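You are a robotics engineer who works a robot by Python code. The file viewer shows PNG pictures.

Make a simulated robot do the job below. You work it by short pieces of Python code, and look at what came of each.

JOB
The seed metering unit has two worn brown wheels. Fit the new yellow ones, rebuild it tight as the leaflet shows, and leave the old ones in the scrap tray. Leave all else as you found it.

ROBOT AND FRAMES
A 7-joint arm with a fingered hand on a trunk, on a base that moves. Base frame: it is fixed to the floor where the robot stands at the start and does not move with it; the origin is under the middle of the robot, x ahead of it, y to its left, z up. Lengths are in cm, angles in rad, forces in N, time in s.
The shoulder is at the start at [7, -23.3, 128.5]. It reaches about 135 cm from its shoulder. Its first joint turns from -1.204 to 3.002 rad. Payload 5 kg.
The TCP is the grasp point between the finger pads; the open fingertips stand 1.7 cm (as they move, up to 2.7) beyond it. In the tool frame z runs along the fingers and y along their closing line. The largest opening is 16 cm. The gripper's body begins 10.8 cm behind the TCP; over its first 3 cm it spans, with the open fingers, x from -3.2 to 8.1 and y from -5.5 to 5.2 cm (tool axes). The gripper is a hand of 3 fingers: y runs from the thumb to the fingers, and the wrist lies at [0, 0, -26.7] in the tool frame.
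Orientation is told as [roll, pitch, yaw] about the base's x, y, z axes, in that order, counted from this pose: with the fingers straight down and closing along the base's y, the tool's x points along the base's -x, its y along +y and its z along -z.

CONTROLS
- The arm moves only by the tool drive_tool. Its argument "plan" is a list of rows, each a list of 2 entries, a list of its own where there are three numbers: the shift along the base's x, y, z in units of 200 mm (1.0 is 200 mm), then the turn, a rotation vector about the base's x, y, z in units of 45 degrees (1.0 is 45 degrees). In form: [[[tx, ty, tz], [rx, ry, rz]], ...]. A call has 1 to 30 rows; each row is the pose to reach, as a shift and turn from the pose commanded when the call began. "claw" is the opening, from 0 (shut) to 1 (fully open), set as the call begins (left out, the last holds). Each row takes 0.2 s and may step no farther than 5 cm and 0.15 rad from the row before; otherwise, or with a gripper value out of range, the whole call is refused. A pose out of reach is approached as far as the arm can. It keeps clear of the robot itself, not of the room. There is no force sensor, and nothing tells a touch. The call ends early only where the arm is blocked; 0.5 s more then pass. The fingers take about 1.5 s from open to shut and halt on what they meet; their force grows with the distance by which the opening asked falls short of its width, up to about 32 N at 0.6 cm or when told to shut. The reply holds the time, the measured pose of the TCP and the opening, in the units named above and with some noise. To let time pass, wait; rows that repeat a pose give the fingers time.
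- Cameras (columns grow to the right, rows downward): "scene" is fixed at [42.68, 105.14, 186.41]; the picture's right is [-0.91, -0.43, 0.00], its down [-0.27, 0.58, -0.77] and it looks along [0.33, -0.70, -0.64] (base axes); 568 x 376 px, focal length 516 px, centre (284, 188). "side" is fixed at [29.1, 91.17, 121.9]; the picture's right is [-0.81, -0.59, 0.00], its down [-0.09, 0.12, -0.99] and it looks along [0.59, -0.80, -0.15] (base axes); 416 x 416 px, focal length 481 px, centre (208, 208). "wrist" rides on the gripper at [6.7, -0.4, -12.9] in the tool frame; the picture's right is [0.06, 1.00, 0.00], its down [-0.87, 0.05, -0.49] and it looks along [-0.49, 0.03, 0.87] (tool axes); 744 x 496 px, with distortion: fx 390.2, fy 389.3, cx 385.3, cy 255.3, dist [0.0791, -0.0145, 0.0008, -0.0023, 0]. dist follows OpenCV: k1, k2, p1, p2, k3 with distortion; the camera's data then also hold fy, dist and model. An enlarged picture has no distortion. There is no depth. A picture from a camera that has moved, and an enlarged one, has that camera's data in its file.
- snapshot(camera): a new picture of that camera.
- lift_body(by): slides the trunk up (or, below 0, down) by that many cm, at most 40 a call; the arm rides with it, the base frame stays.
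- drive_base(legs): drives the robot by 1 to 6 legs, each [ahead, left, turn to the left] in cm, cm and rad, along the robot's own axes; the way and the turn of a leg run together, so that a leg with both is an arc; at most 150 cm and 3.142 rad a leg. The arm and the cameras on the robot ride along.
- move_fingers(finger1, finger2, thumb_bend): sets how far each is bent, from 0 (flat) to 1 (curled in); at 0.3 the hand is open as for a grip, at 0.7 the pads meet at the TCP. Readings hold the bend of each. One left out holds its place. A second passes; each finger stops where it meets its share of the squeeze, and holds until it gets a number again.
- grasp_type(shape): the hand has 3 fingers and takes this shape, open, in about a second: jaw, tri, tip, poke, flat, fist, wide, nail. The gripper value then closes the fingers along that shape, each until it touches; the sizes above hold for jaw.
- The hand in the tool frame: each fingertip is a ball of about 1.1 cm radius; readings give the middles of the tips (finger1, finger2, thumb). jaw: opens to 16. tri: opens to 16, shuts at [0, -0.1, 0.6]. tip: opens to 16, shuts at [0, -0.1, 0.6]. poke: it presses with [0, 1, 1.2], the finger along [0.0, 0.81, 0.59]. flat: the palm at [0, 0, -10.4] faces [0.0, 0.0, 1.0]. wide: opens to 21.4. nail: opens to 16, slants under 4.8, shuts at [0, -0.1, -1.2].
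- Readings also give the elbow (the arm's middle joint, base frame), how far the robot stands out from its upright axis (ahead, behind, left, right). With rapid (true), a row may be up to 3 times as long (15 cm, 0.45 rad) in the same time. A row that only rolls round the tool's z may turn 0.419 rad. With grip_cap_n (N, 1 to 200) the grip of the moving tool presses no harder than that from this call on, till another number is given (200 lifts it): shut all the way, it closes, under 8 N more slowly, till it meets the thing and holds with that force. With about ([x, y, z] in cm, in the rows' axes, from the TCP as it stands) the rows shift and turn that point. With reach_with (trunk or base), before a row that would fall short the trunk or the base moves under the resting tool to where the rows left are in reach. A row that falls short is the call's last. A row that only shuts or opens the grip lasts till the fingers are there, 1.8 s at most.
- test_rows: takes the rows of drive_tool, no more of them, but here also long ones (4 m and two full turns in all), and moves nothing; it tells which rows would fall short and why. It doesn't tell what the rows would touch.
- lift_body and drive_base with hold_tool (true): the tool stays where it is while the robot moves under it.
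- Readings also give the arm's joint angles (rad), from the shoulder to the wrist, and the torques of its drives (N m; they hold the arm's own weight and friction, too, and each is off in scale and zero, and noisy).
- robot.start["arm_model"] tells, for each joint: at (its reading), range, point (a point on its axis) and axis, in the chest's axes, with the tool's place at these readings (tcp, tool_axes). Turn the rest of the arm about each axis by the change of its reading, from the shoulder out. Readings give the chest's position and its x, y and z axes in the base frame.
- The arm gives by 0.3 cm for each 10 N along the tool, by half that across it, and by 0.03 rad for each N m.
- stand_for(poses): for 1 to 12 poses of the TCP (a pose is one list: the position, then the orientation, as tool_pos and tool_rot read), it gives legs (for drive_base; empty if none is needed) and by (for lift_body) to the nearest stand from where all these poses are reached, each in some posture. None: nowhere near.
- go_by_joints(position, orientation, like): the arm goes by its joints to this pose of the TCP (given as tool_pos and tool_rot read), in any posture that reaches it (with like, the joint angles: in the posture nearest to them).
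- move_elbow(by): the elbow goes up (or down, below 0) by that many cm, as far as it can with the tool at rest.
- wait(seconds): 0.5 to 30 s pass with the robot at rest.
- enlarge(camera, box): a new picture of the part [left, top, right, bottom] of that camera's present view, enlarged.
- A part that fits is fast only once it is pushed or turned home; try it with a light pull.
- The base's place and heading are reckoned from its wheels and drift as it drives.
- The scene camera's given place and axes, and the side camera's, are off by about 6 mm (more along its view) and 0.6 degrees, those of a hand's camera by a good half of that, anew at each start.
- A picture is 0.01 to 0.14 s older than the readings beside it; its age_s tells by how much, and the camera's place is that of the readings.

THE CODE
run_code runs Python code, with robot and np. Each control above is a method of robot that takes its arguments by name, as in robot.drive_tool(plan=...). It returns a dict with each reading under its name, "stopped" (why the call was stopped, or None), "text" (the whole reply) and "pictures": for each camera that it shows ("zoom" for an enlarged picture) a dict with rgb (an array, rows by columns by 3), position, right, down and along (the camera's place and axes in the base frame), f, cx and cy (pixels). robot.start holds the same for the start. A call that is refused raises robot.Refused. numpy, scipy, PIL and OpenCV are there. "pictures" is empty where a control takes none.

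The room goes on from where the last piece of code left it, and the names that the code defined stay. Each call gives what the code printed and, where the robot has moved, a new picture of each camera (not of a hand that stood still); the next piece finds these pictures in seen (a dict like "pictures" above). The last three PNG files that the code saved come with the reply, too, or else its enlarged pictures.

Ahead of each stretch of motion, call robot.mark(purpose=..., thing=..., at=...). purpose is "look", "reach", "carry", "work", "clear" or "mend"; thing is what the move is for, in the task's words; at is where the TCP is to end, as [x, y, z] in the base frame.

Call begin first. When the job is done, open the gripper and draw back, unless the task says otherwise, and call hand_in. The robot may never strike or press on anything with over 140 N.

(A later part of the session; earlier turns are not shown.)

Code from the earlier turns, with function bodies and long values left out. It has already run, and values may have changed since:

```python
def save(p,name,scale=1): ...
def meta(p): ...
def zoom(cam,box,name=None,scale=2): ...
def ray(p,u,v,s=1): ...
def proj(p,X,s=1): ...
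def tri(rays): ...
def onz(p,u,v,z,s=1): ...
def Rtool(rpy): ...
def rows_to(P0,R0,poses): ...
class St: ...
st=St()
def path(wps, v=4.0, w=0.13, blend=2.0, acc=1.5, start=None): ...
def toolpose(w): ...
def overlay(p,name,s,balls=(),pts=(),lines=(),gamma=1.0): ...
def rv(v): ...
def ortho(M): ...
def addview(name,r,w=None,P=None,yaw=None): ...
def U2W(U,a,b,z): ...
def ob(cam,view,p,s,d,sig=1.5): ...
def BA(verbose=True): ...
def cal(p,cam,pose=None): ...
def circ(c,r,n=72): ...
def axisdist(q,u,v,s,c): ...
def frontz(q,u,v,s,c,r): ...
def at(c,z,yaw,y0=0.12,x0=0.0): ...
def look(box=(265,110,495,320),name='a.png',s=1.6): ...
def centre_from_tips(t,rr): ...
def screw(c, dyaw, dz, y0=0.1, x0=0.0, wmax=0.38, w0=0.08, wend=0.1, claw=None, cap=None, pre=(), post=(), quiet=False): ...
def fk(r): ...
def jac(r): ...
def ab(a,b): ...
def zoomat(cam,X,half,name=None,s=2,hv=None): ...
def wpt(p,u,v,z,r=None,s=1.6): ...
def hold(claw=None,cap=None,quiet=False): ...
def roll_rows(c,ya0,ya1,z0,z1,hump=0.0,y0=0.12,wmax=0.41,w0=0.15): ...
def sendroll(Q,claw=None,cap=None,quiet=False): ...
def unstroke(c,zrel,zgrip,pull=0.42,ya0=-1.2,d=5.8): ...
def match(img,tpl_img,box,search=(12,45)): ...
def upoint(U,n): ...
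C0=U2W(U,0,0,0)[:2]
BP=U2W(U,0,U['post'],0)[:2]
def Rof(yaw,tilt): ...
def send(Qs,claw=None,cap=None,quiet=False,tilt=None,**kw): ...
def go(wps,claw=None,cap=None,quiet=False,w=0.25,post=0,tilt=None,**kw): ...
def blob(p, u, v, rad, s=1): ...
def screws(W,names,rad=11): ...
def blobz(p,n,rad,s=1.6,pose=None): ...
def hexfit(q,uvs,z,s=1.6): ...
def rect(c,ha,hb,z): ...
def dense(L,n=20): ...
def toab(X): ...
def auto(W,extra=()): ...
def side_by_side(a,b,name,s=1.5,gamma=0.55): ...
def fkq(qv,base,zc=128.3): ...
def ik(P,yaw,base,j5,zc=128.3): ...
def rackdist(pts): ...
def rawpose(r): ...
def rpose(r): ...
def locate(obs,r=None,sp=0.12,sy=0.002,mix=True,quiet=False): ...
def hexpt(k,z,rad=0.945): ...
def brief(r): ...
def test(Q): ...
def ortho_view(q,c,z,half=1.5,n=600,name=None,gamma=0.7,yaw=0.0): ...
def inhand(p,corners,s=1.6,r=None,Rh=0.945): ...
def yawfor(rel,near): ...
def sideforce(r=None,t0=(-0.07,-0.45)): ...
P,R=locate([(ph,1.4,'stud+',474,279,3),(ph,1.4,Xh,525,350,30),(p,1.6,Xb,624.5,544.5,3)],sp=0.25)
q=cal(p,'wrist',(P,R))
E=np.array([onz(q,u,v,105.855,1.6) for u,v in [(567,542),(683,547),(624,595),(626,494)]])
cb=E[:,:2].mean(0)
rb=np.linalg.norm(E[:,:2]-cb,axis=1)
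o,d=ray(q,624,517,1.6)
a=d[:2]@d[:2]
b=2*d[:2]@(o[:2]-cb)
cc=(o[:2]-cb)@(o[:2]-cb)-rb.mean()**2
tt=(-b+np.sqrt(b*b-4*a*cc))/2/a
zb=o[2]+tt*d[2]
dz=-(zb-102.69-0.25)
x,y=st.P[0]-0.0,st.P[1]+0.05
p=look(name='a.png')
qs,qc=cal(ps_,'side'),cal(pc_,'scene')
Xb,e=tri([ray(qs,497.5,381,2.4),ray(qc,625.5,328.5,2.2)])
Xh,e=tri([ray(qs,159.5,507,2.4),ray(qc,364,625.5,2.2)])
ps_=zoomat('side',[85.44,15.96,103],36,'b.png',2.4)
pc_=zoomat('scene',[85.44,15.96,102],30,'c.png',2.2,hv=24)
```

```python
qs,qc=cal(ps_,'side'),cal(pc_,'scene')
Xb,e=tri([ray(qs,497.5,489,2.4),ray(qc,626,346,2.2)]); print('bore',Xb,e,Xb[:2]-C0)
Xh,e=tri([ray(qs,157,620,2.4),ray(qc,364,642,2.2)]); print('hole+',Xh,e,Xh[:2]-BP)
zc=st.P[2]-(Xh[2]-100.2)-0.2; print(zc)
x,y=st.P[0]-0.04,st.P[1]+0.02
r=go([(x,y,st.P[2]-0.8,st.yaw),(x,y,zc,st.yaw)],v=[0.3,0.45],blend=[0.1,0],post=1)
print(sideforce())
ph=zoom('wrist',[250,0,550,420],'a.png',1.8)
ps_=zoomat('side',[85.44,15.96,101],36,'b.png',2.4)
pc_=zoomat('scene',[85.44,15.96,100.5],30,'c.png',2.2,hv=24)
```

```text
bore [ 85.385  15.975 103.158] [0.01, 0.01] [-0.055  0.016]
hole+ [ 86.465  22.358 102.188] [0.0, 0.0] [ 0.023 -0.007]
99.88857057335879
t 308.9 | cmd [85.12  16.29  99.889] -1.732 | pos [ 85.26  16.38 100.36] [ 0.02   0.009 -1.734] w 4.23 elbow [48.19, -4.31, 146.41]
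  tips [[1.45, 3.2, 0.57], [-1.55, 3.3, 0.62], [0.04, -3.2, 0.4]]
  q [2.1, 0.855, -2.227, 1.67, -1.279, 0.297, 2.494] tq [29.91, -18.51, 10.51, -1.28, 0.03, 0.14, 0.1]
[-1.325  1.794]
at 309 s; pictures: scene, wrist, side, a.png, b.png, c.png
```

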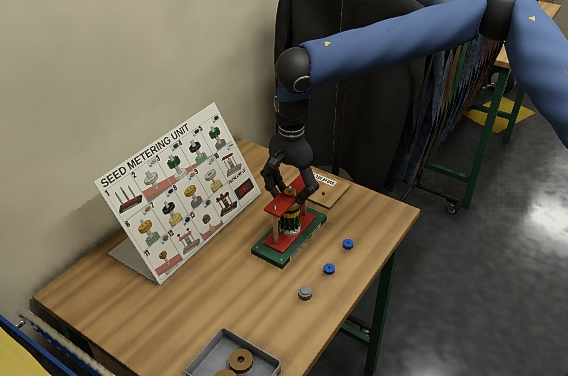

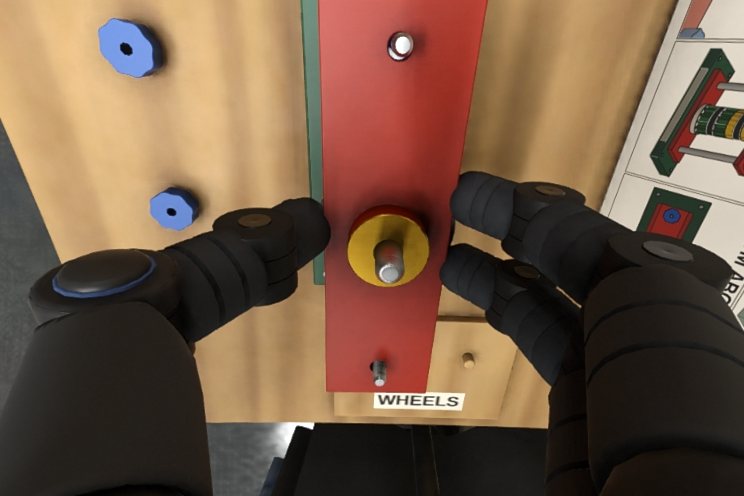

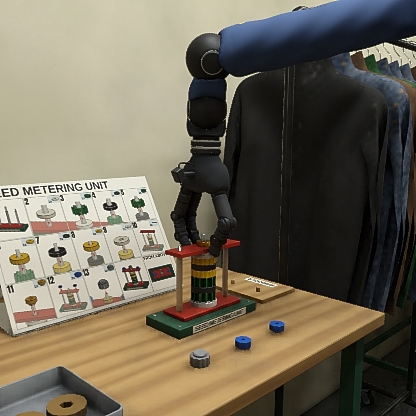

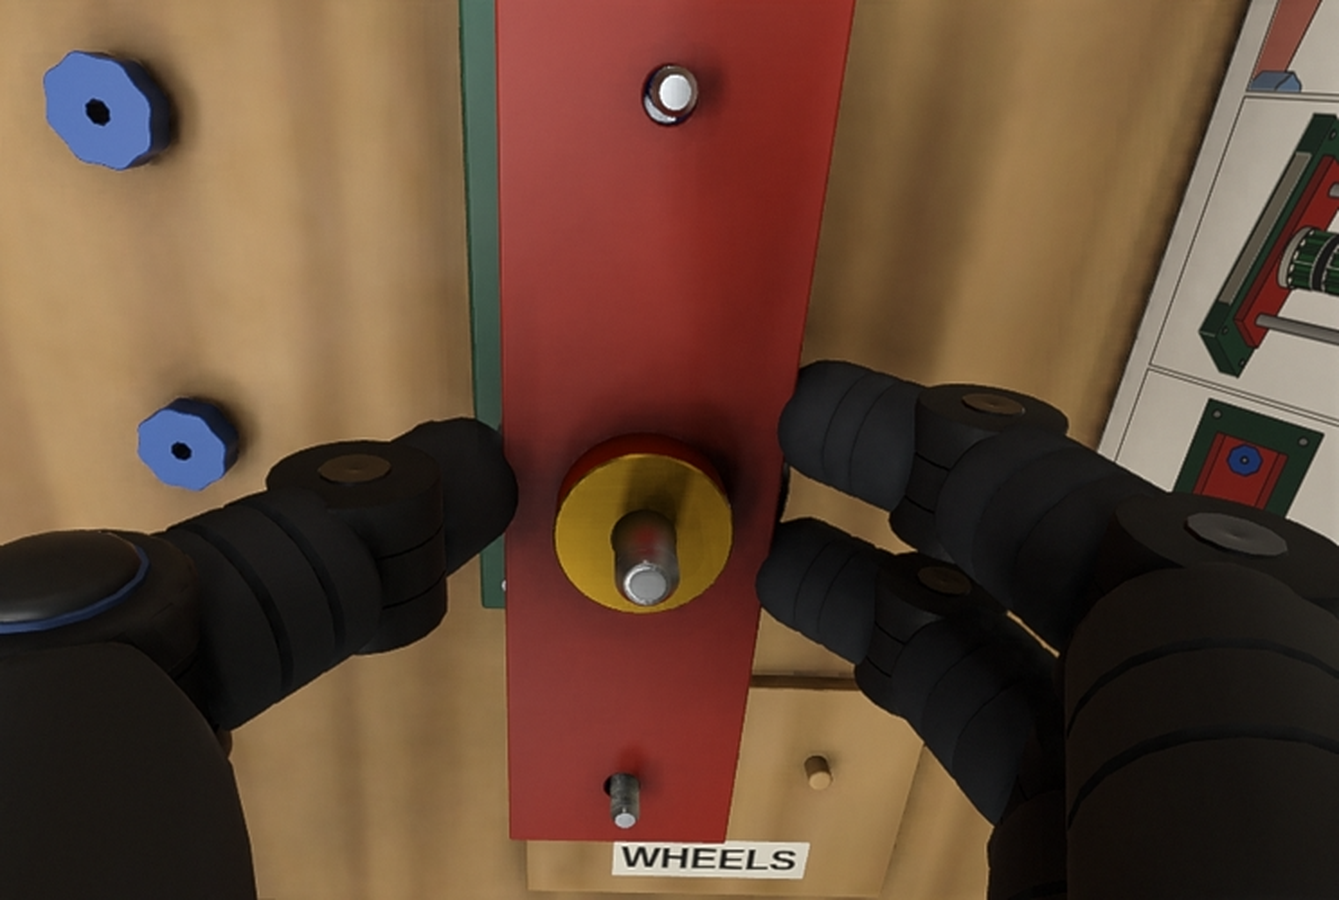

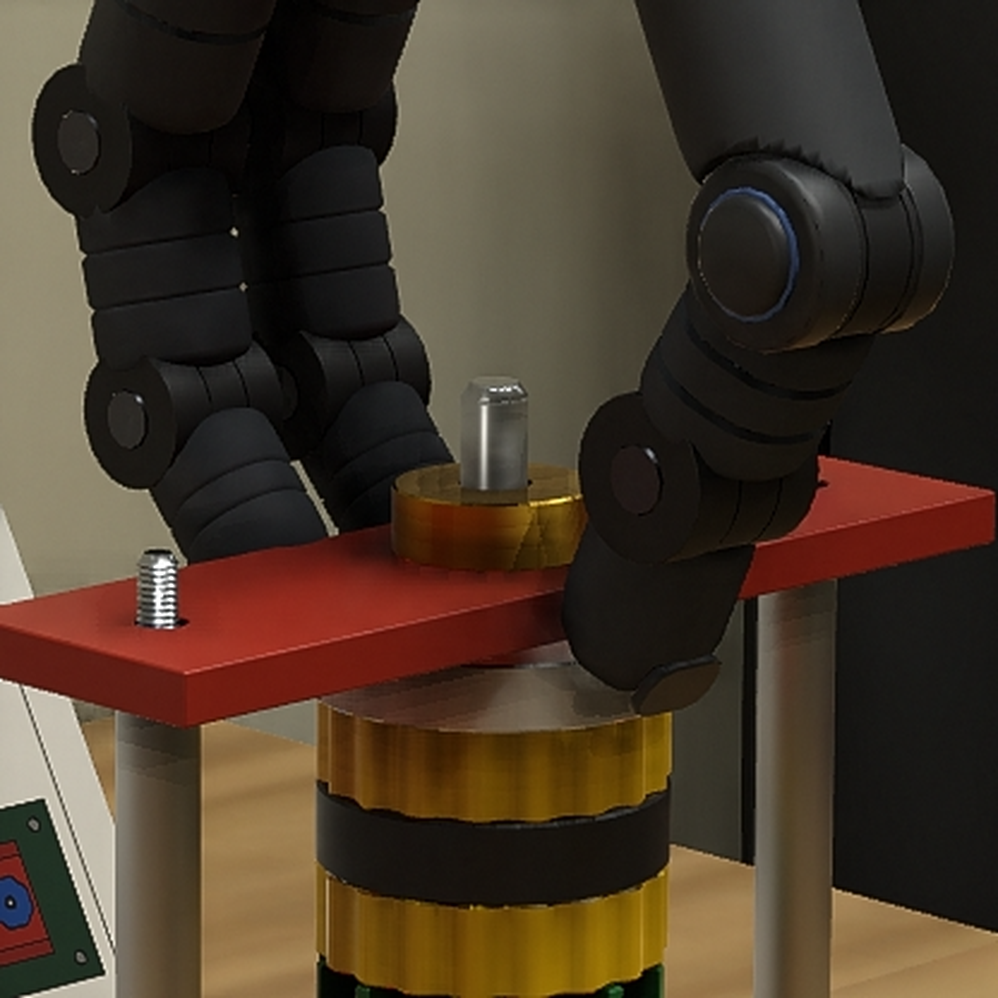

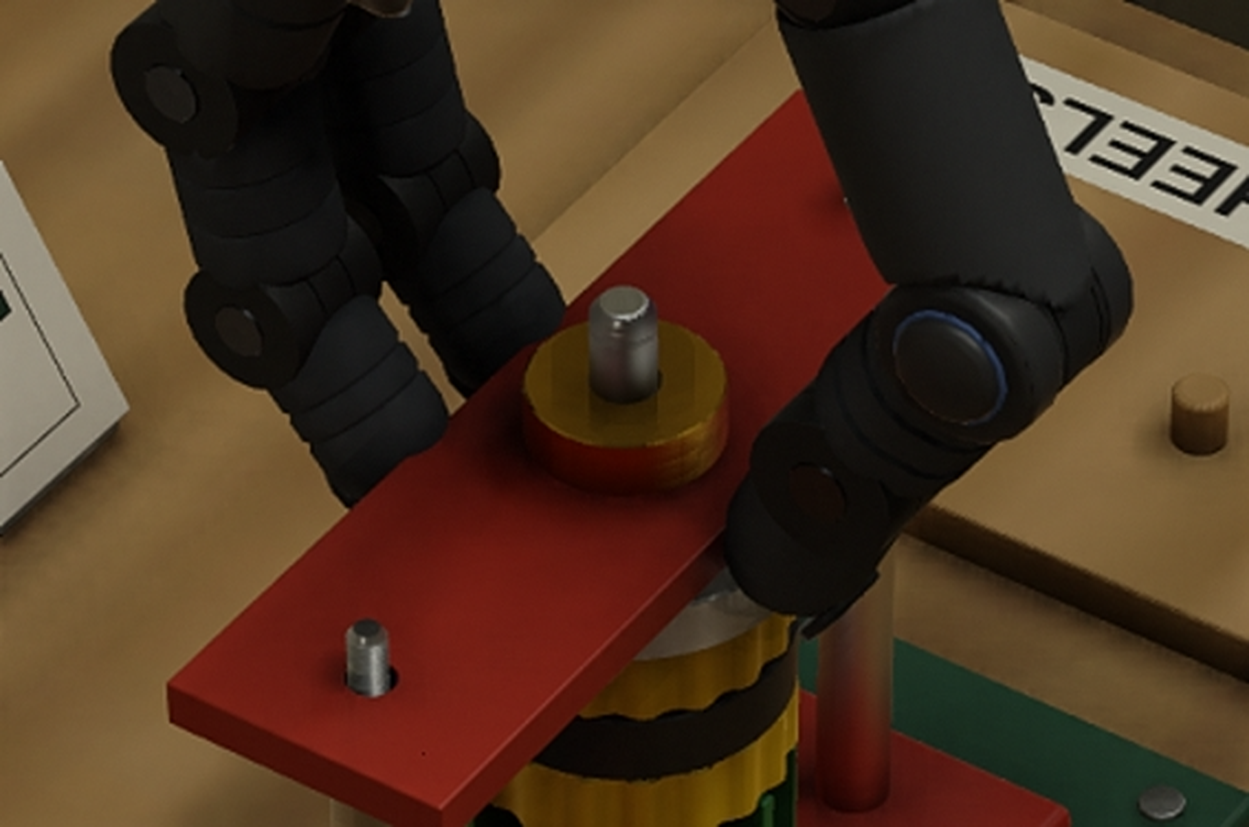

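```python
qs,qc=cal(ps_,'side'),cal(pc_,'scene')
print('bush top',tri([ray(qs,496,483,2.4),ray(qc,625.5,381,2.2)]))
print('hole+',tri([ray(qs,161,624,2.4),ray(qc,372,680,2.2)]))
for e in st.log:
    r_=e['r']
    if 20<r_['time']<135: print(round(r_['time'],1),np.round(e['P'],2),round(e['yaw'],2),np.round(rpose(r_)[0],2),r_.get('opening',r_.get('gripper_width')),r_['joint torques'][4:],r_['joint angles'][6] if 'joint angles' in r_ else '')
print(st.last.keys())
print([ (j['range']) for j in robot.start['arm_model']['joints']] if 'joints' in robot.start['arm_model'] else robot.start['arm_model'])
```

```text
bush top (array([ 85.388,  15.992, 101.21 ]), [0.01, 0.01])
hole+ (array([ 86.392,  22.357, 100.191]), [0.0, 0.0])
23.4 [ 86.34  22.33 102.15] -1.2 [ 86.34  22.36 102.26] None [-0.03, -0.43, 0.13] 2.466
24.4 [ 86.34  22.33 102.12] -1.2 [ 86.26  22.52 102.17] None [-0.05, -0.44, 0.2] 2.466
28.5 [ 86.36  22.42 102.64] 4.25 [ 86.32  22.56 102.21] None [-0.02, 0.59, 0.23] -2.52
29.7 [ 86.35  22.39 102.54] 4.61 [ 86.29  22.43 102.26] None [-0.32, -0.37, 0.11] -2.876
30.7 [ 86.33  22.39 102.27] 4.61 [ 86.31  22.44 102.22] None [-0.01, -0.29, -0.02] -2.873
32.3 [ 86.33  22.39 102.27] 4.61 [ 86.34  22.56 102.26] None [-0.02, -0.36, 0.08] -2.875
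36.3 [ 86.34  22.33 102.2 ] -1.2 [ 86.29  22.3  102.36] None [-0.1, -0.47, 0.19] 2.409
37.8 [ 86.34  22.33 102.2 ] -1.2 [ 86.2   22.36 102.26] None [0.07, -0.68, 0.14] 2.409
41.8 [ 86.35  22.39 102.62] 4.6 [ 86.31  22.41 102.37] None [-0.47, -0.04, 0.21] -2.845
42.1 [ 86.33  22.39 102.37] 4.6 [ 86.31  22.42 102.35] None [0.06, -0.35, 0.25] -2.843
43.4 [ 86.33  22.39 102.37] 4.6 [ 86.23  22.57 102.42] None [-0.07, -0.58, 0.13] -2.841
47.3 [ 86.34  22.33 102.2 ] -1.2 [ 86.16  22.43 102.3 ] None [-0.04, -0.54, 0.13] 2.417
48.4 [ 86.34  22.33 102.2 ] -1.2 [ 86.18  22.41 102.31] None [-0.11, -0.62, 0.13] 2.416
52.6 [ 86.35  22.39 102.65] 4.6 [ 86.23  22.66 102.34] None [-1.13, -0.5, 0.28] -2.834
53.1 [ 86.33  22.39 102.4 ] 4.6 [ 86.23  22.66 102.31] None [-1.18, -0.58, 0.11] -2.834
54.4 [ 86.33  22.39 102.4 ] 4.6 [ 86.29  22.38 102.42] None [-0.2, -0.41, 0.15] -2.836
58.3 [ 86.34  22.33 102.28] -1.2 [ 86.33  22.36 102.43] None [-0.11, -0.41, 0.06] 2.407
59.7 [ 86.34  22.33 102.28] -1.2 [ 86.31  22.42 102.34] None [0.29, -0.94, 0.08] 2.405
63.8 [ 86.35  22.39 102.75] 4.6 [ 86.26  22.46 102.55] None [-0.38, -1.15, 0.16] -2.843
64.1 [ 86.33  22.39 102.44] 4.6 [ 86.25  22.46 102.5 ] None [-0.37, -0.87, 0.21] -2.841
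65.3 [ 86.33  22.39 102.44] 4.6 [ 86.22  22.34 102.37] None [-0.1, -0.34, 0.09] -2.841
69.2 [ 86.34  22.33 102.3 ] -1.2 [ 86.42  22.26 102.36] None [-0.01, -0.47, 0.14] 2.405
70.8 [ 86.34  22.33 102.3 ] -1.2 [ 86.42  22.23 102.34] None [0.39, -0.97, 0.04] 2.414
75.0 [ 86.35  22.39 102.77] 4.6 [ 86.45  22.4  102.74] None [-0.04, -0.4, 0.12] -2.847
78.9 [71.52 23.21 87.25] 1.42 [71.49 23.18 87.21] None [-0.15, -0.53, 0.15] 0.145
79.4 [71.52 23.21 86.95] 1.42 [71.44 23.17 87.02] None [-0.03, -0.45, 0.12] 0.152
80.6 [71.52 23.21 86.95] 1.42 [71.43 23.18 87.05] None [-0.09, -0.42, 0.16] 0.152
84.5 [ 84.33   9.51 102.08] -1.2 [ 84.3    9.48 102.17] None [0.02, -0.66, 0.18] 2.505
86.1 [ 84.26   9.49 102.08] -1.2 [ 84.29   9.26 102.01] None [0.28, -0.98, 0.18] 2.503
90.2 [ 84.32   9.57 102.38] 4.55 [ 84.15   9.47 102.14] None [-0.44, -1.83, 0.35] -2.882
90.6 [ 84.32   9.57 102.18] 4.55 [ 84.15   9.46 102.12] None [-0.44, -2.13, 0.0] -2.882
92.4 [ 84.32   9.57 102.18] 4.55 [ 84.41   9.46 102.29] None [-0.14, -0.45, 0.23] -2.878
96.2 [ 84.33   9.51 102.06] -1.2 [ 84.38   9.5  102.08] None [-0.05, -0.57, 0.23] 2.454
97.6 [ 84.33   9.51 102.06] -1.2 [ 84.4    9.52 102.04] None [0.01, -0.39, 0.13] 2.45
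101.8 [ 84.34   9.57 102.38] 4.55 [ 84.32   9.5  102.15] None [-0.2, -1.37, 0.22] -2.885
102.1 [ 84.32   9.57 102.27] 4.55 [ 84.32   9.51 102.15] None [-0.06, -1.48, 0.15] -2.885
103.4 [ 84.32   9.57 102.27] 4.55 [ 84.53   9.57 102.39] None [0.03, -0.44, 0.26] -2.882
107.1 [ 84.33   9.51 102.15] -1.2 [ 84.31   9.51 102.22] None [-0.07, -0.5, 0.19] 2.454
108.5 [ 84.33   9.51 102.15] -1.2 [ 84.43   9.54 102.27] None [-0.35, -0.23, 0.13] 2.45
112.6 [ 84.34   9.57 102.47] 4.55 [ 84.31   9.53 102.36] None [-0.16, -1.34, 0.02] -2.883
112.9 [ 84.32   9.57 102.36] 4.55 [ 84.31   9.53 102.35] None [0.09, -1.24, 0.09] -2.88
114.2 [ 84.32   9.57 102.36] 4.55 [ 84.51   9.55 102.54] None [-0.13, -0.34, 0.18] -2.878
118.0 [ 84.33   9.51 102.24] -1.2 [ 84.46   9.41 102.49] None [0.02, -0.44, 0.07] 2.454
119.7 [ 84.33   9.51 102.24] -1.2 [ 84.27   9.43 102.38] None [0.36, -0.96, 0.09] 2.452
123.8 [ 84.34   9.57 102.69] 4.55 [ 84.26   9.57 102.49] None [-0.13, -1.11, 0.23] -2.876
124.1 [ 84.32   9.57 102.46] 4.55 [ 84.27   9.57 102.47] None [-0.16, -1.34, 0.16] -2.876
125.4 [ 84.32   9.57 102.46] 4.55 [ 84.31   9.59 102.54] None [-0.1, -0.38, 0.09] -2.871
129.2 [ 84.33   9.51 102.34] -1.2 [ 84.37   9.36 102.27] None [-0.01, -0.4, 0.17] 2.45
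130.4 [ 84.33   9.51 102.34] -1.2 [ 84.48   9.43 102.36] None [-0.31, -0.03, 0.12] 2.447
134.6 [ 84.34   9.57 102.79] 4.55 [ 84.38   9.6  102.88] None [-0.07, -0.46, 0.07] -2.882
dict_keys(['stopped', 'text', 'time', 'tool_pos', 'tool_rot', 'width', 'shape', 'bend', 'fingertips', 'joint angles', 'joint torques', 'elbow', "joints allow a turn about the tool's z of", 'trunk travel left (down, up)', 'robot x, y, heading', 'stands out', 'chest position', 'chest axes', 'pictures'])
{'at': [2.19405, -0.20036, -1.4776, 1.66086, -1.46067, 0.599, 1.92405], 'range': [[-1.15192, 2.96706], [-0.40143, 2.56563], [-2.56563, 2.56563], [0.03491, 2.51327], [-1.46608, 1.46608], [-2.00713, 2.00713], [-3.00197, 3.00197]], 'point': [[6.51, -14.52, 0.08], [6.51, -23.31, 0.08], [19.88, -19.96, 9.77], [50.27, -8.46, 32.22], [41.06, 33.08, 30.44], [46.09, 34.92, 22.69], [46.13, 34.93, 17.19]], 'axis': [[0.0, -1.0, 0.0001], [0.5868, -0.0001, -0.8097], [0.7935, 0.1991, 0.575], [-0.5692, -0.0912, 0.8171], [0.771, 0.286, 0.569], [-0.3464, 0.9381, -0.0021], [0.0067, 0.0002, -1.0]], 'slides': [False, False, False, False, False, False, False], 'tcp': [46.27, 34.93, -3.98], 'tool_axes': [[-1.0, -0.0005, -0.0067], [-0.0005, 1.0, 0.0002], [0.0067, 0.0002, -1.0]]}
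at 309 s; pictures: none, as the robot has not moved
```

```python
psn=zoomat('side',[71.5,22,86.3],56,'b.png',2.4)
pcn=zoomat('scene',[71.5,22,86.3],45,'c.png',2.2,hv=36)
PL,RL=locate([(ph,1.8,'stud-',625,819.5,1.5),(ph,1.8,'stud+',674,92,1.5),(ph,1.8,'shaft',645,583,1.5)])
qn=cal(ph,'wrist',(PL,RL)); print(onz(qn,98,112,86.77,1.8),onz(qn,181.5,451,86.77,1.8))
```

```text
located [ 85.444  16.134 100.401] drot [ 0.  0. -0.] sd [0.014 0.017 0.035 0.002] res [-0.5  0.1 -0.1 -0.3  1.   0.7]
[71.384 23.123 86.77 ] [70.097 13.101 86.77 ]
at 309 s; pictures: b.png, c.png
```

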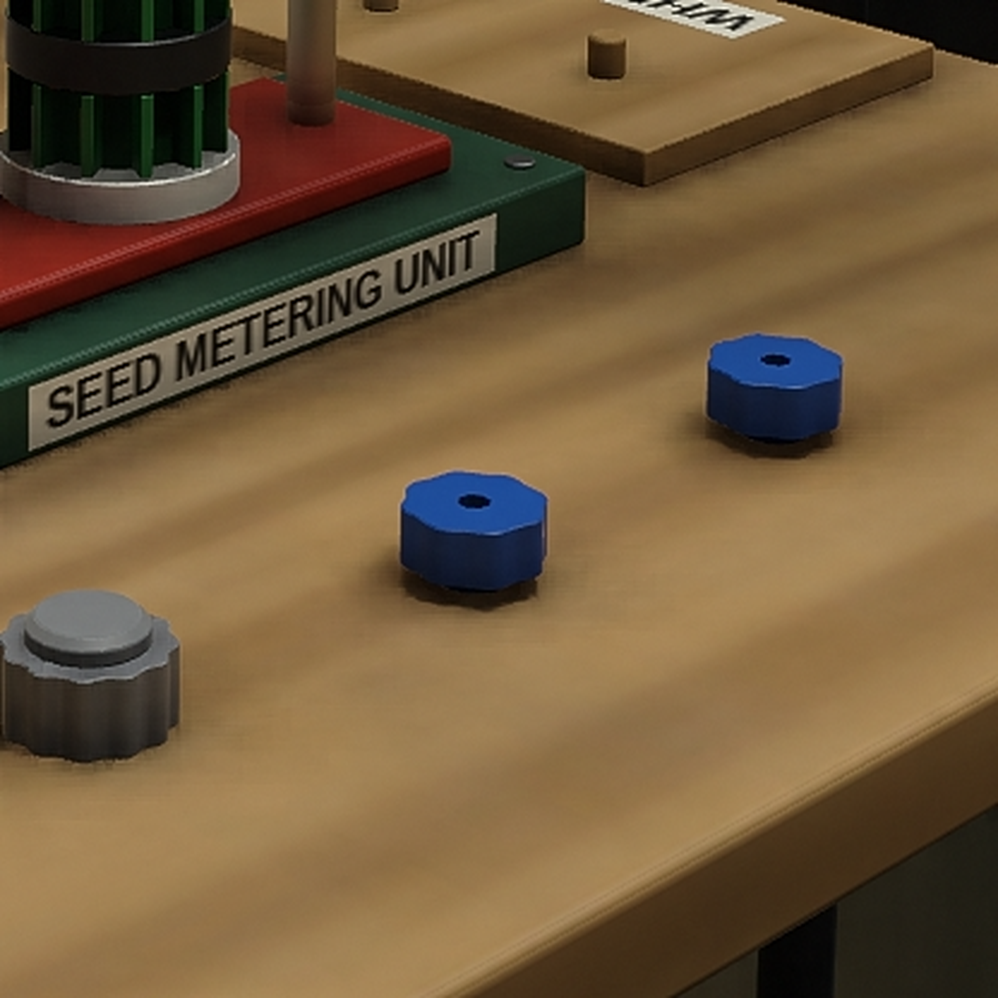

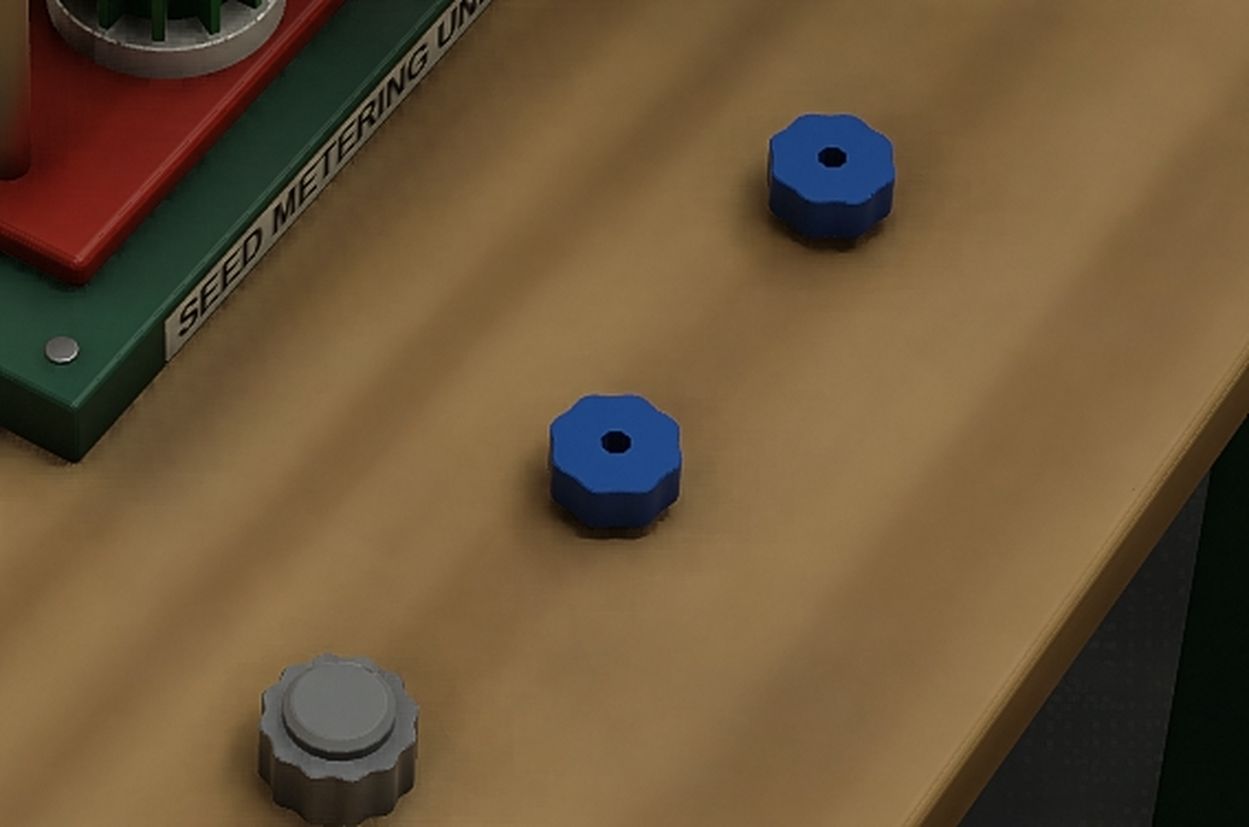

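```python
qs,qc=cal(psn,'side'),cal(pcn,'scene')
N1,e1=tri([ray(qs,474,501,2.4),ray(qc,616,442,2.2),ray(qn,98,112,1.8)]);N2,e2=tri([ray(qs,775.5,359,2.4),ray(qc,832,157,2.2),ray(qn,181.5,451,1.8)])
KG,e3=tri([ray(qs,88,620,2.4),ray(qc,340,702,2.2)])
print(N1,e1,N2,e2,KG,e3)
def lobes(q,uvs,c,s,n=8):
    X=np.array([onz(q,u,v,c[2],s)[:2]-c[:2] for u,v in uvs]); a=np.arctan2(X[:,1],X[:,0]); return np.angle(np.exp(1j*n*a).sum())/n,np.linalg.norm(X,axis=1).round(2)
l1=lobes(qc,[(592,396),(641,396),(679,424),(681,460),(642,491),(592,491),(551,461),(551,424)],N1,2.2); print(l1)
l2=lobes(qc,[(805,115),(851,115),(890,137),(895,172),(863,201),(814,203),(773,179),(770,143)],N2,2.2); print(l2)
for l in (l1,l2): print([round(l[0]+np.pi/8-np.pi/2+k*np.pi/4,2) for k in range(0,7)])
st.P=st.P.copy()
```

```text
[71.323 23.12  86.675] [0.01, 0.0, 0.01] [70.025 13.056 86.684] [0.03, 0.01, 0.02] [73.789 32.458 87.012] [0.01, 0.01]
(np.float64(0.019566213232595223), array([1.4 , 1.46, 1.5 , 1.48, 1.48, 1.52, 1.54, 1.48]))
(np.float64(0.0766037136922417), array([1.42, 1.44, 1.51, 1.47, 1.51, 1.55, 1.57, 1.45]))
[np.float64(-1.16), np.float64(-0.37), np.float64(0.41), np.float64(1.2), np.float64(1.98), np.float64(2.77), np.float64(3.55)]
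[np.float64(-1.1), np.float64(-0.32), np.float64(0.47), np.float64(1.25), np.float64(2.04), np.float64(2.83), np.float64(3.61)]
at 309 s; pictures: none, as the robot has not moved
```

```python
robot.mark(purpose='clear',thing='red plate with brass bush',at=[85.4,16.1,105])
hold(claw=0.37,quiet=True)
robot.mark(purpose='reach',thing='first blue nut',at=[71.4,23.1,86.9])
x,y,_,ya=at(N1,0,1.2)
wps=[(st.P[0],st.P[1],104.3,st.yaw),(st.P[0]-0.5,st.P[1]+0.2,106.3,st.yaw+0.1),(x,y,106.3,0.0),(x,y,92,ya),(x,y,89.6,ya)]
Q=path(wps,v=[2.5,3,4,3.5,2],blend=[0.8,1.0,7,1,0],w=0.33); print(np.round(Q,2))
r=go(wps,v=[2.5,3,4,3.5,2],blend=[0.8,1.0,7,1,0],w=0.33,tilt=0.0)
p=look(name='a.png')
ps_=zoomat('side',N1+[0,0,1],26,'b.png',2)
pc_=zoomat('scene',[85.44,15.96,100.5],30,'c.png',2.2,hv=24)
```

```text
[[ 85.12  16.29 100.85  -1.73]
 [ 85.12  16.29 103.1   -1.73]
 [ 84.7   16.46 105.76  -1.65]
 [ 82.49  17.55 106.3   -1.37]
 [ 79.88  18.86 106.3   -1.05]
 [ 77.28  20.16 106.29  -0.72]
 [ 74.96  21.32 105.86  -0.4 ]
 [ 73.14  22.23 104.7   -0.08]
 [ 71.92  22.84 102.64   0.25]
 [ 71.44  23.08  99.54   0.57]
 [ 71.43  23.08  96.11   0.85]
 [ 71.43  23.08  92.91   1.12]
 [ 71.43  23.08  90.56   1.2 ]
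 [ 71.43  23.08  89.6    1.2 ]]
t 313.4 | cmd [71.435 23.076 89.6  ] 1.2 | pos [71.48 23.34 89.72] [0.005 0.003 1.198] w 5.99 elbow [46.61, -7.33, 141.82]
  tips [[1.45, 3.99, 0.75], [-1.5, 4.0, 0.65], [0.05, -4.18, 0.5]]
  q [2.016, 0.929, -2.251, 2.035, -1.18, 0.096, -0.154] tq [28.67, -15.69, 10.61, -0.55, -0.11, -0.45, 0.1]
at 313 s; pictures: scene, wrist, side, a.png, b.png, c.png
```

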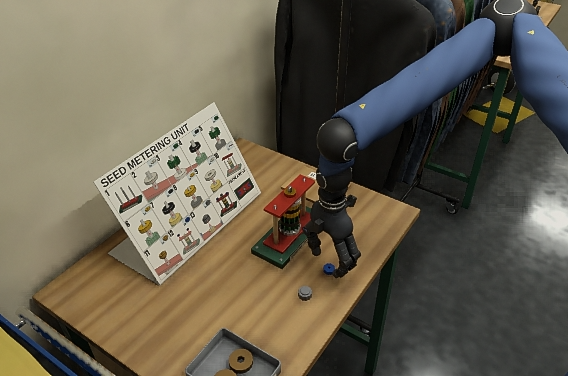

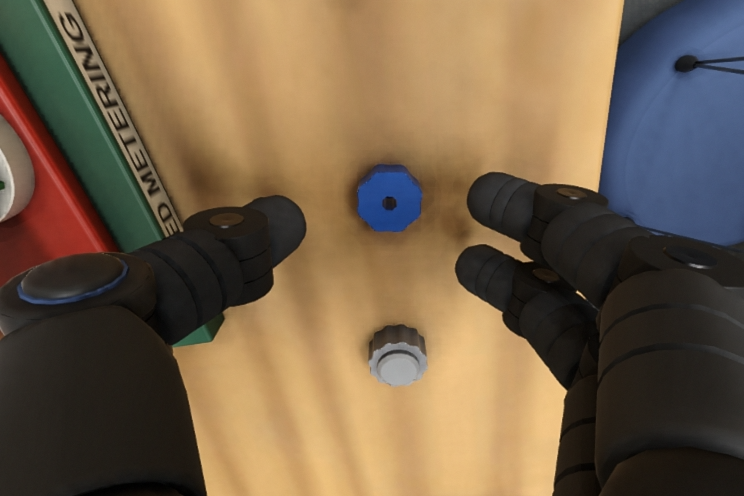

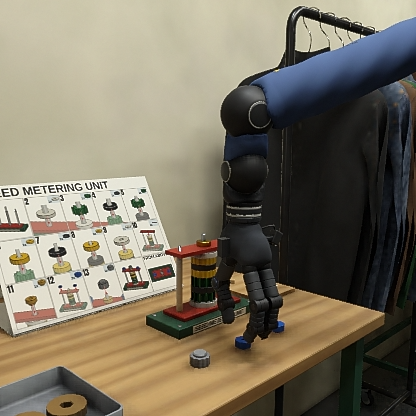

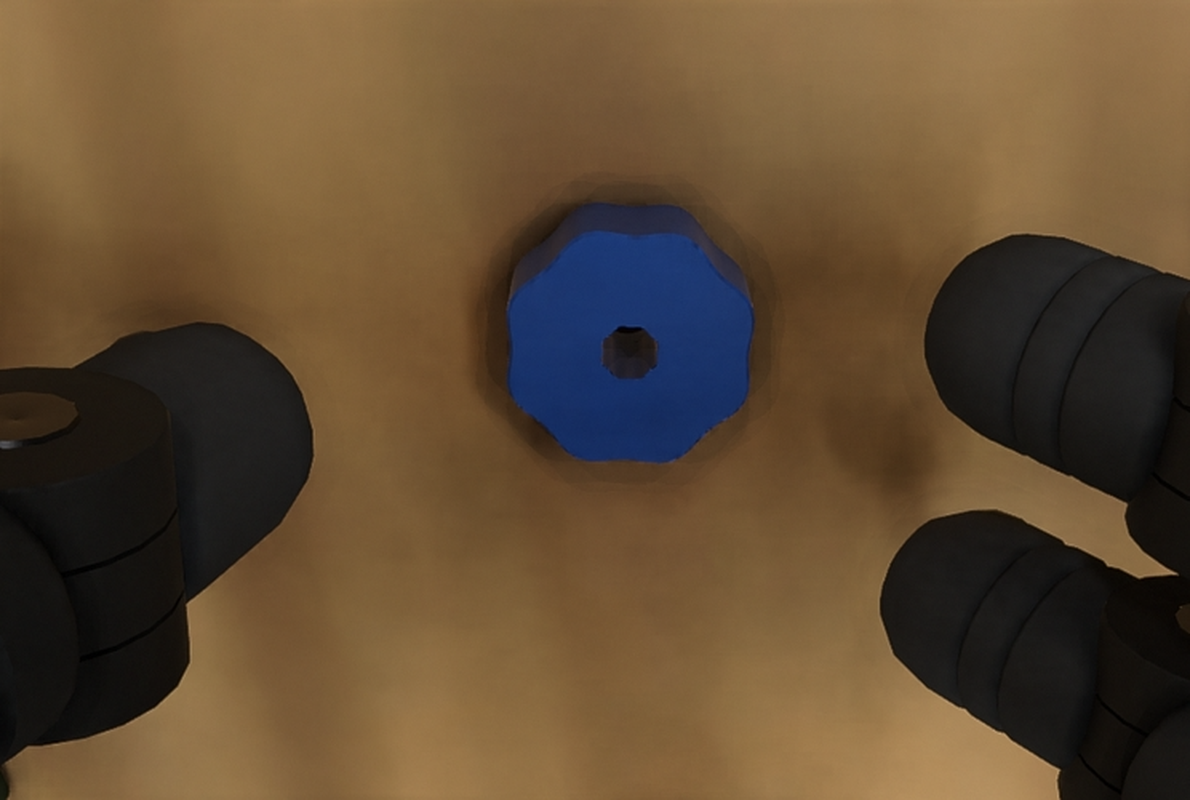

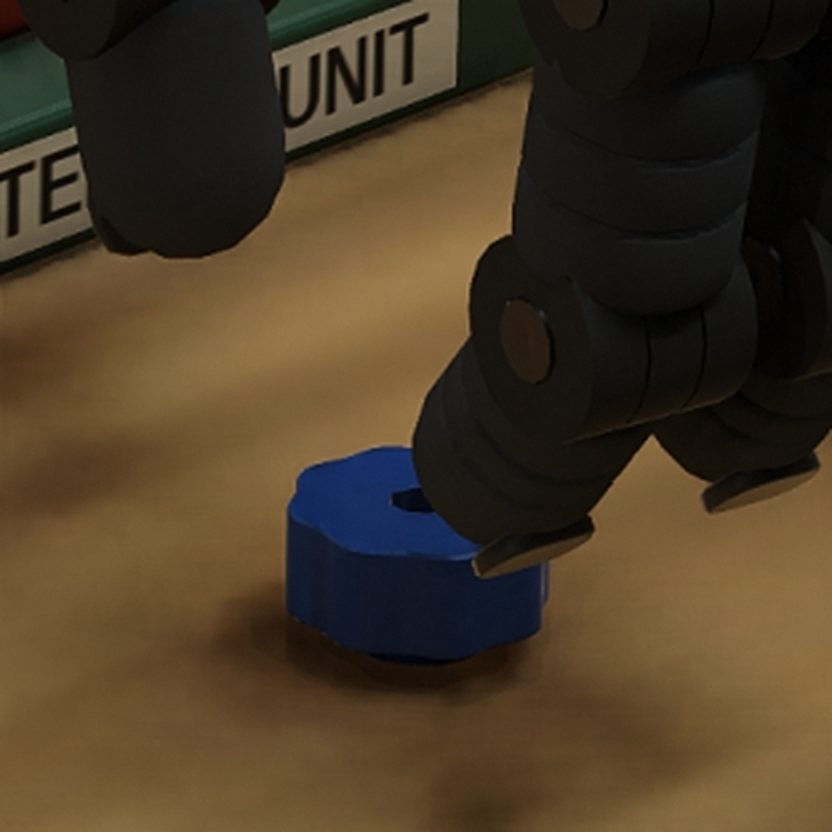

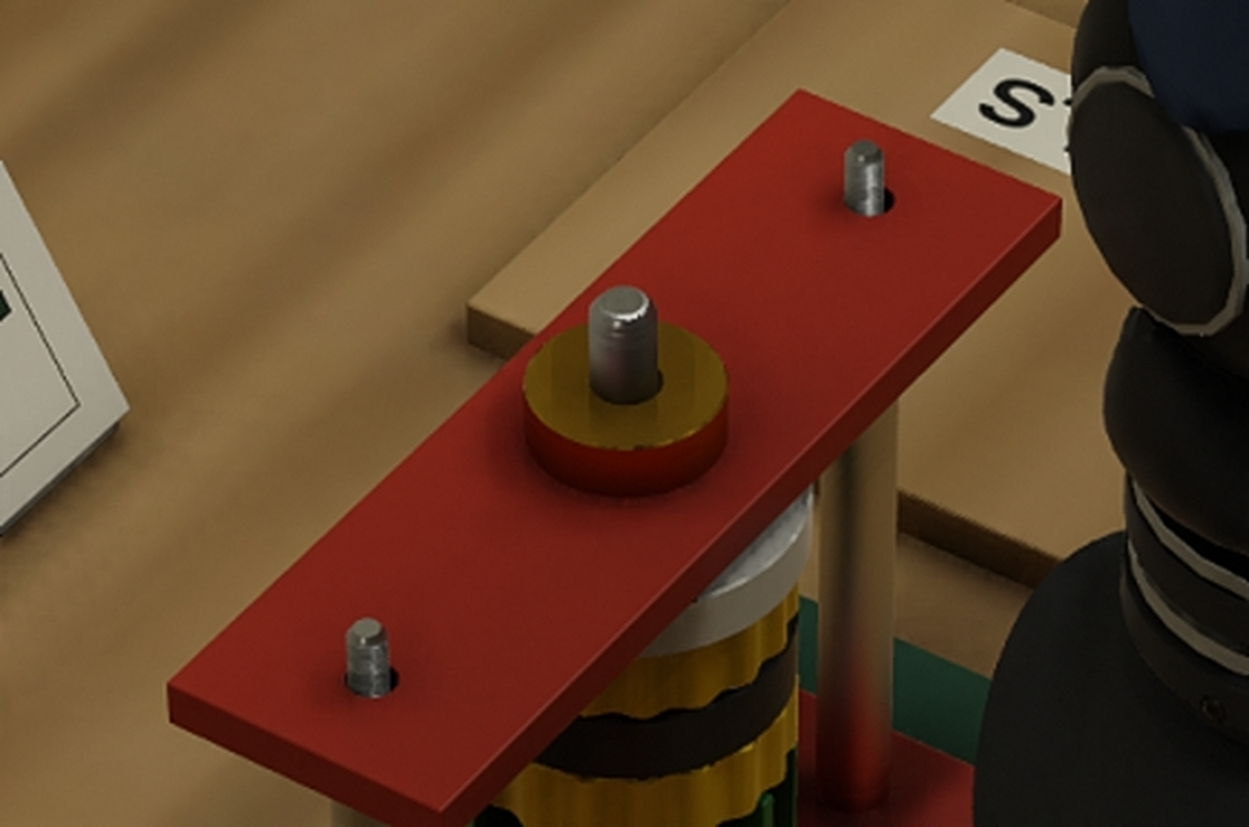

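```python
pw=seen['wrist']
P,R=locate([(p,1.6,N1,630,353,2),(pw,1,KG,398,368.5,1.5)],sp=0.25)
q=cal(p,'wrist',(P,R)); print(lobes(q,[(592,232),(682,236),(750,305),(746,396),(668,461),(577,459),(513,392),(513,300)],N1,1.6), R.T@(N1-P))
tgt=np.array(at(N1,86.9,1.2))[:3]; d=tgt-P; print(d)
x,y=st.P[:2]+0.8*d[:2]; z=st.P[2]+d[2]
r=go([(x,y,88.4,st.yaw),(x,y,z,st.yaw)],v=[0.9,0.8],blend=[0.4,0],claw=0.25,cap=200)
p=look(name='a.png')
ps_=zoomat('side',N1,26,'b.png',2)
```

```text
located [71.513 23.254 89.701] drot [ 0. -0. -0.] sd [0.025 0.047 0.1   0.002] res [ 0.1 -0.1 -0.4  0.5]
(np.float64(0.0468995751976211), array([1.49, 1.49, 1.47, 1.46, 1.46, 1.49, 1.45, 1.47])) [0.186 0.113 3.026]
[-0.078 -0.178 -2.801]
t 314.7 | cmd [71.372 22.934 86.799] 1.2 | pos [71.48 23.1  86.91] [0.005 0.001 1.197] w 3.99 elbow [47.1, -7.73, 138.77]
  tips [[1.51, 3.02, 0.59], [-1.56, 2.97, 0.58], [-0.09, -3.32, 0.5]]
  q [1.93, 0.944, -2.189, 2.019, -1.197, 0.051, -0.169] tq [28.77, -14.66, 10.97, -0.19, -0.07, -0.3, 0.15]
at 315 s; pictures: scene, wrist, side, a.png, b.png
```

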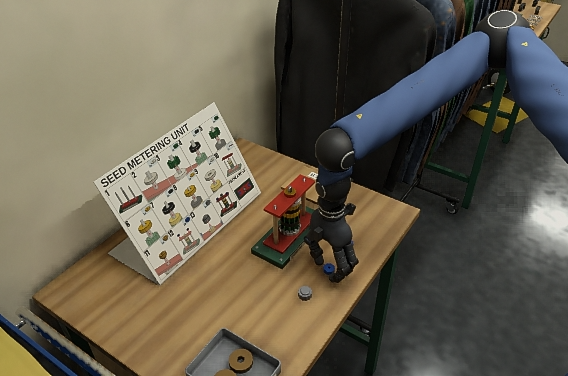

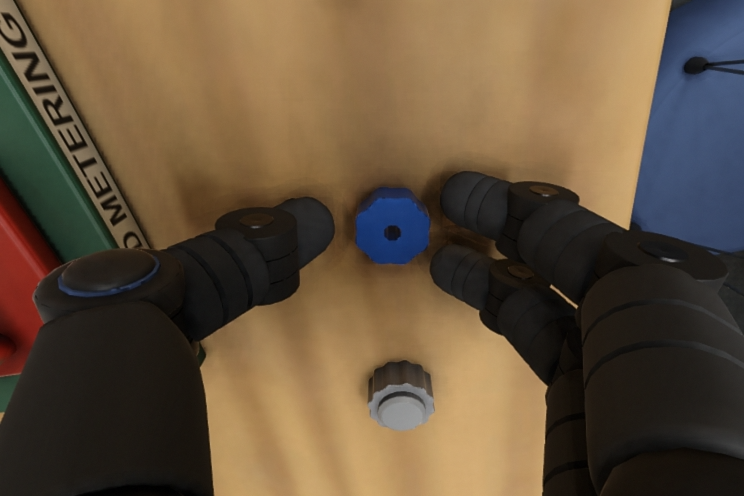

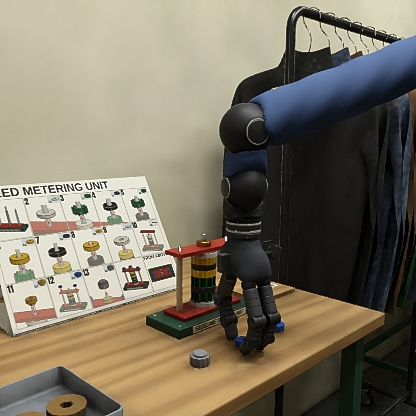

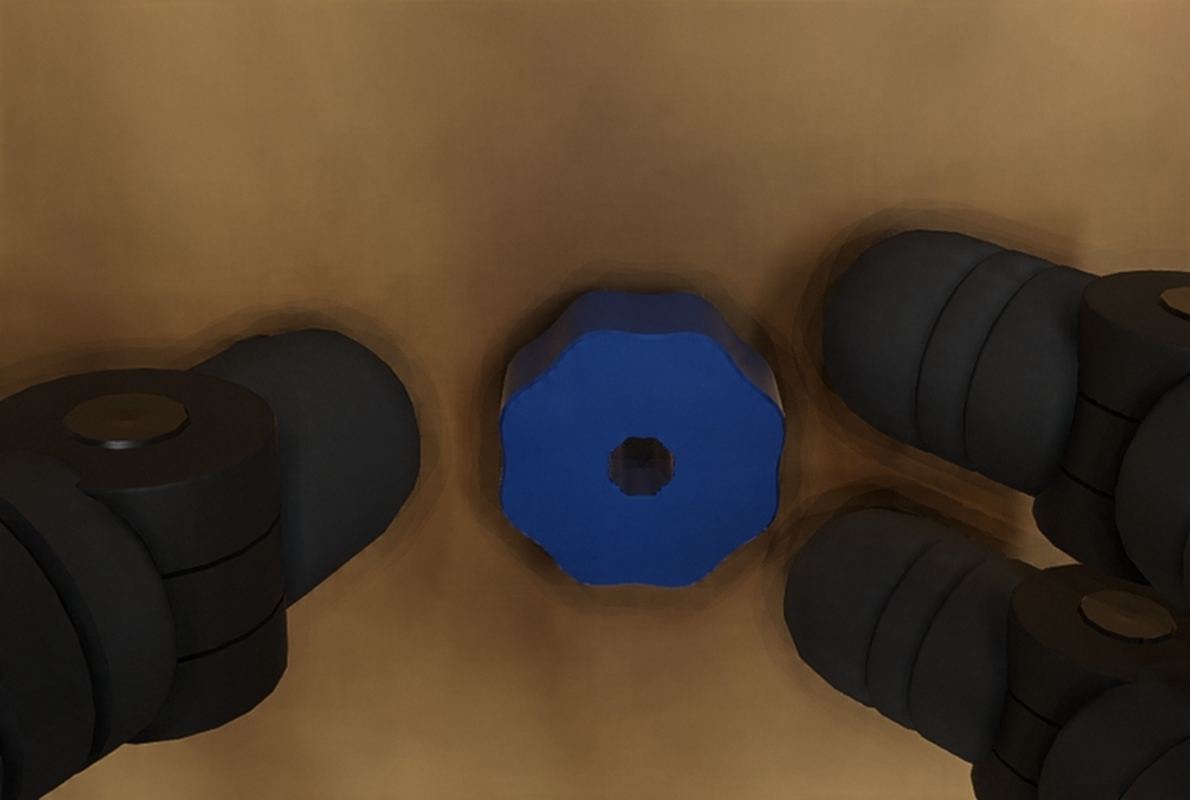

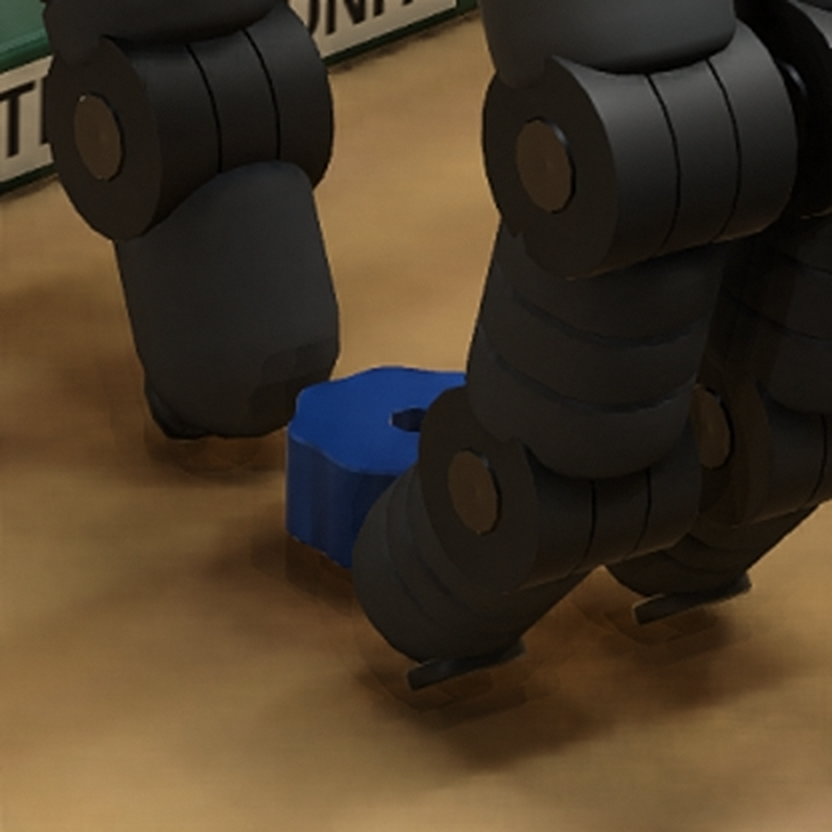

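```python
r=hold(claw=0.0,cap=20); print(centre_from_tips(r['fingertips'],2.5), sideforce())
robot.mark(purpose='carry',thing='first blue nut',at=[86.44,22.37,102.45])
p=look(name='a.png')
ps_=zoomat('side',N1,26,'b.png',2)
```

```text
t 316.0 | cmd [71.372 22.934 86.799] 1.2 | pos [71.49 23.11 86.89] [0.005 0.001 1.197] w 2.28 elbow [47.1, -7.73, 138.77]
  tips [[1.5, 2.17, 0.54], [-1.48, 2.15, 0.65], [-0.02, -2.1, 0.43]]
  q [1.932, 0.944, -2.19, 2.019, -1.197, 0.051, -0.169] tq [28.23, -14.27, 11.32, -0.37, 0.02, -0.23, 0.12]
[0.023 0.29  2.391] [-0.581  0.637]
at 316 s; pictures: scene, wrist, side, a.png, b.png
```

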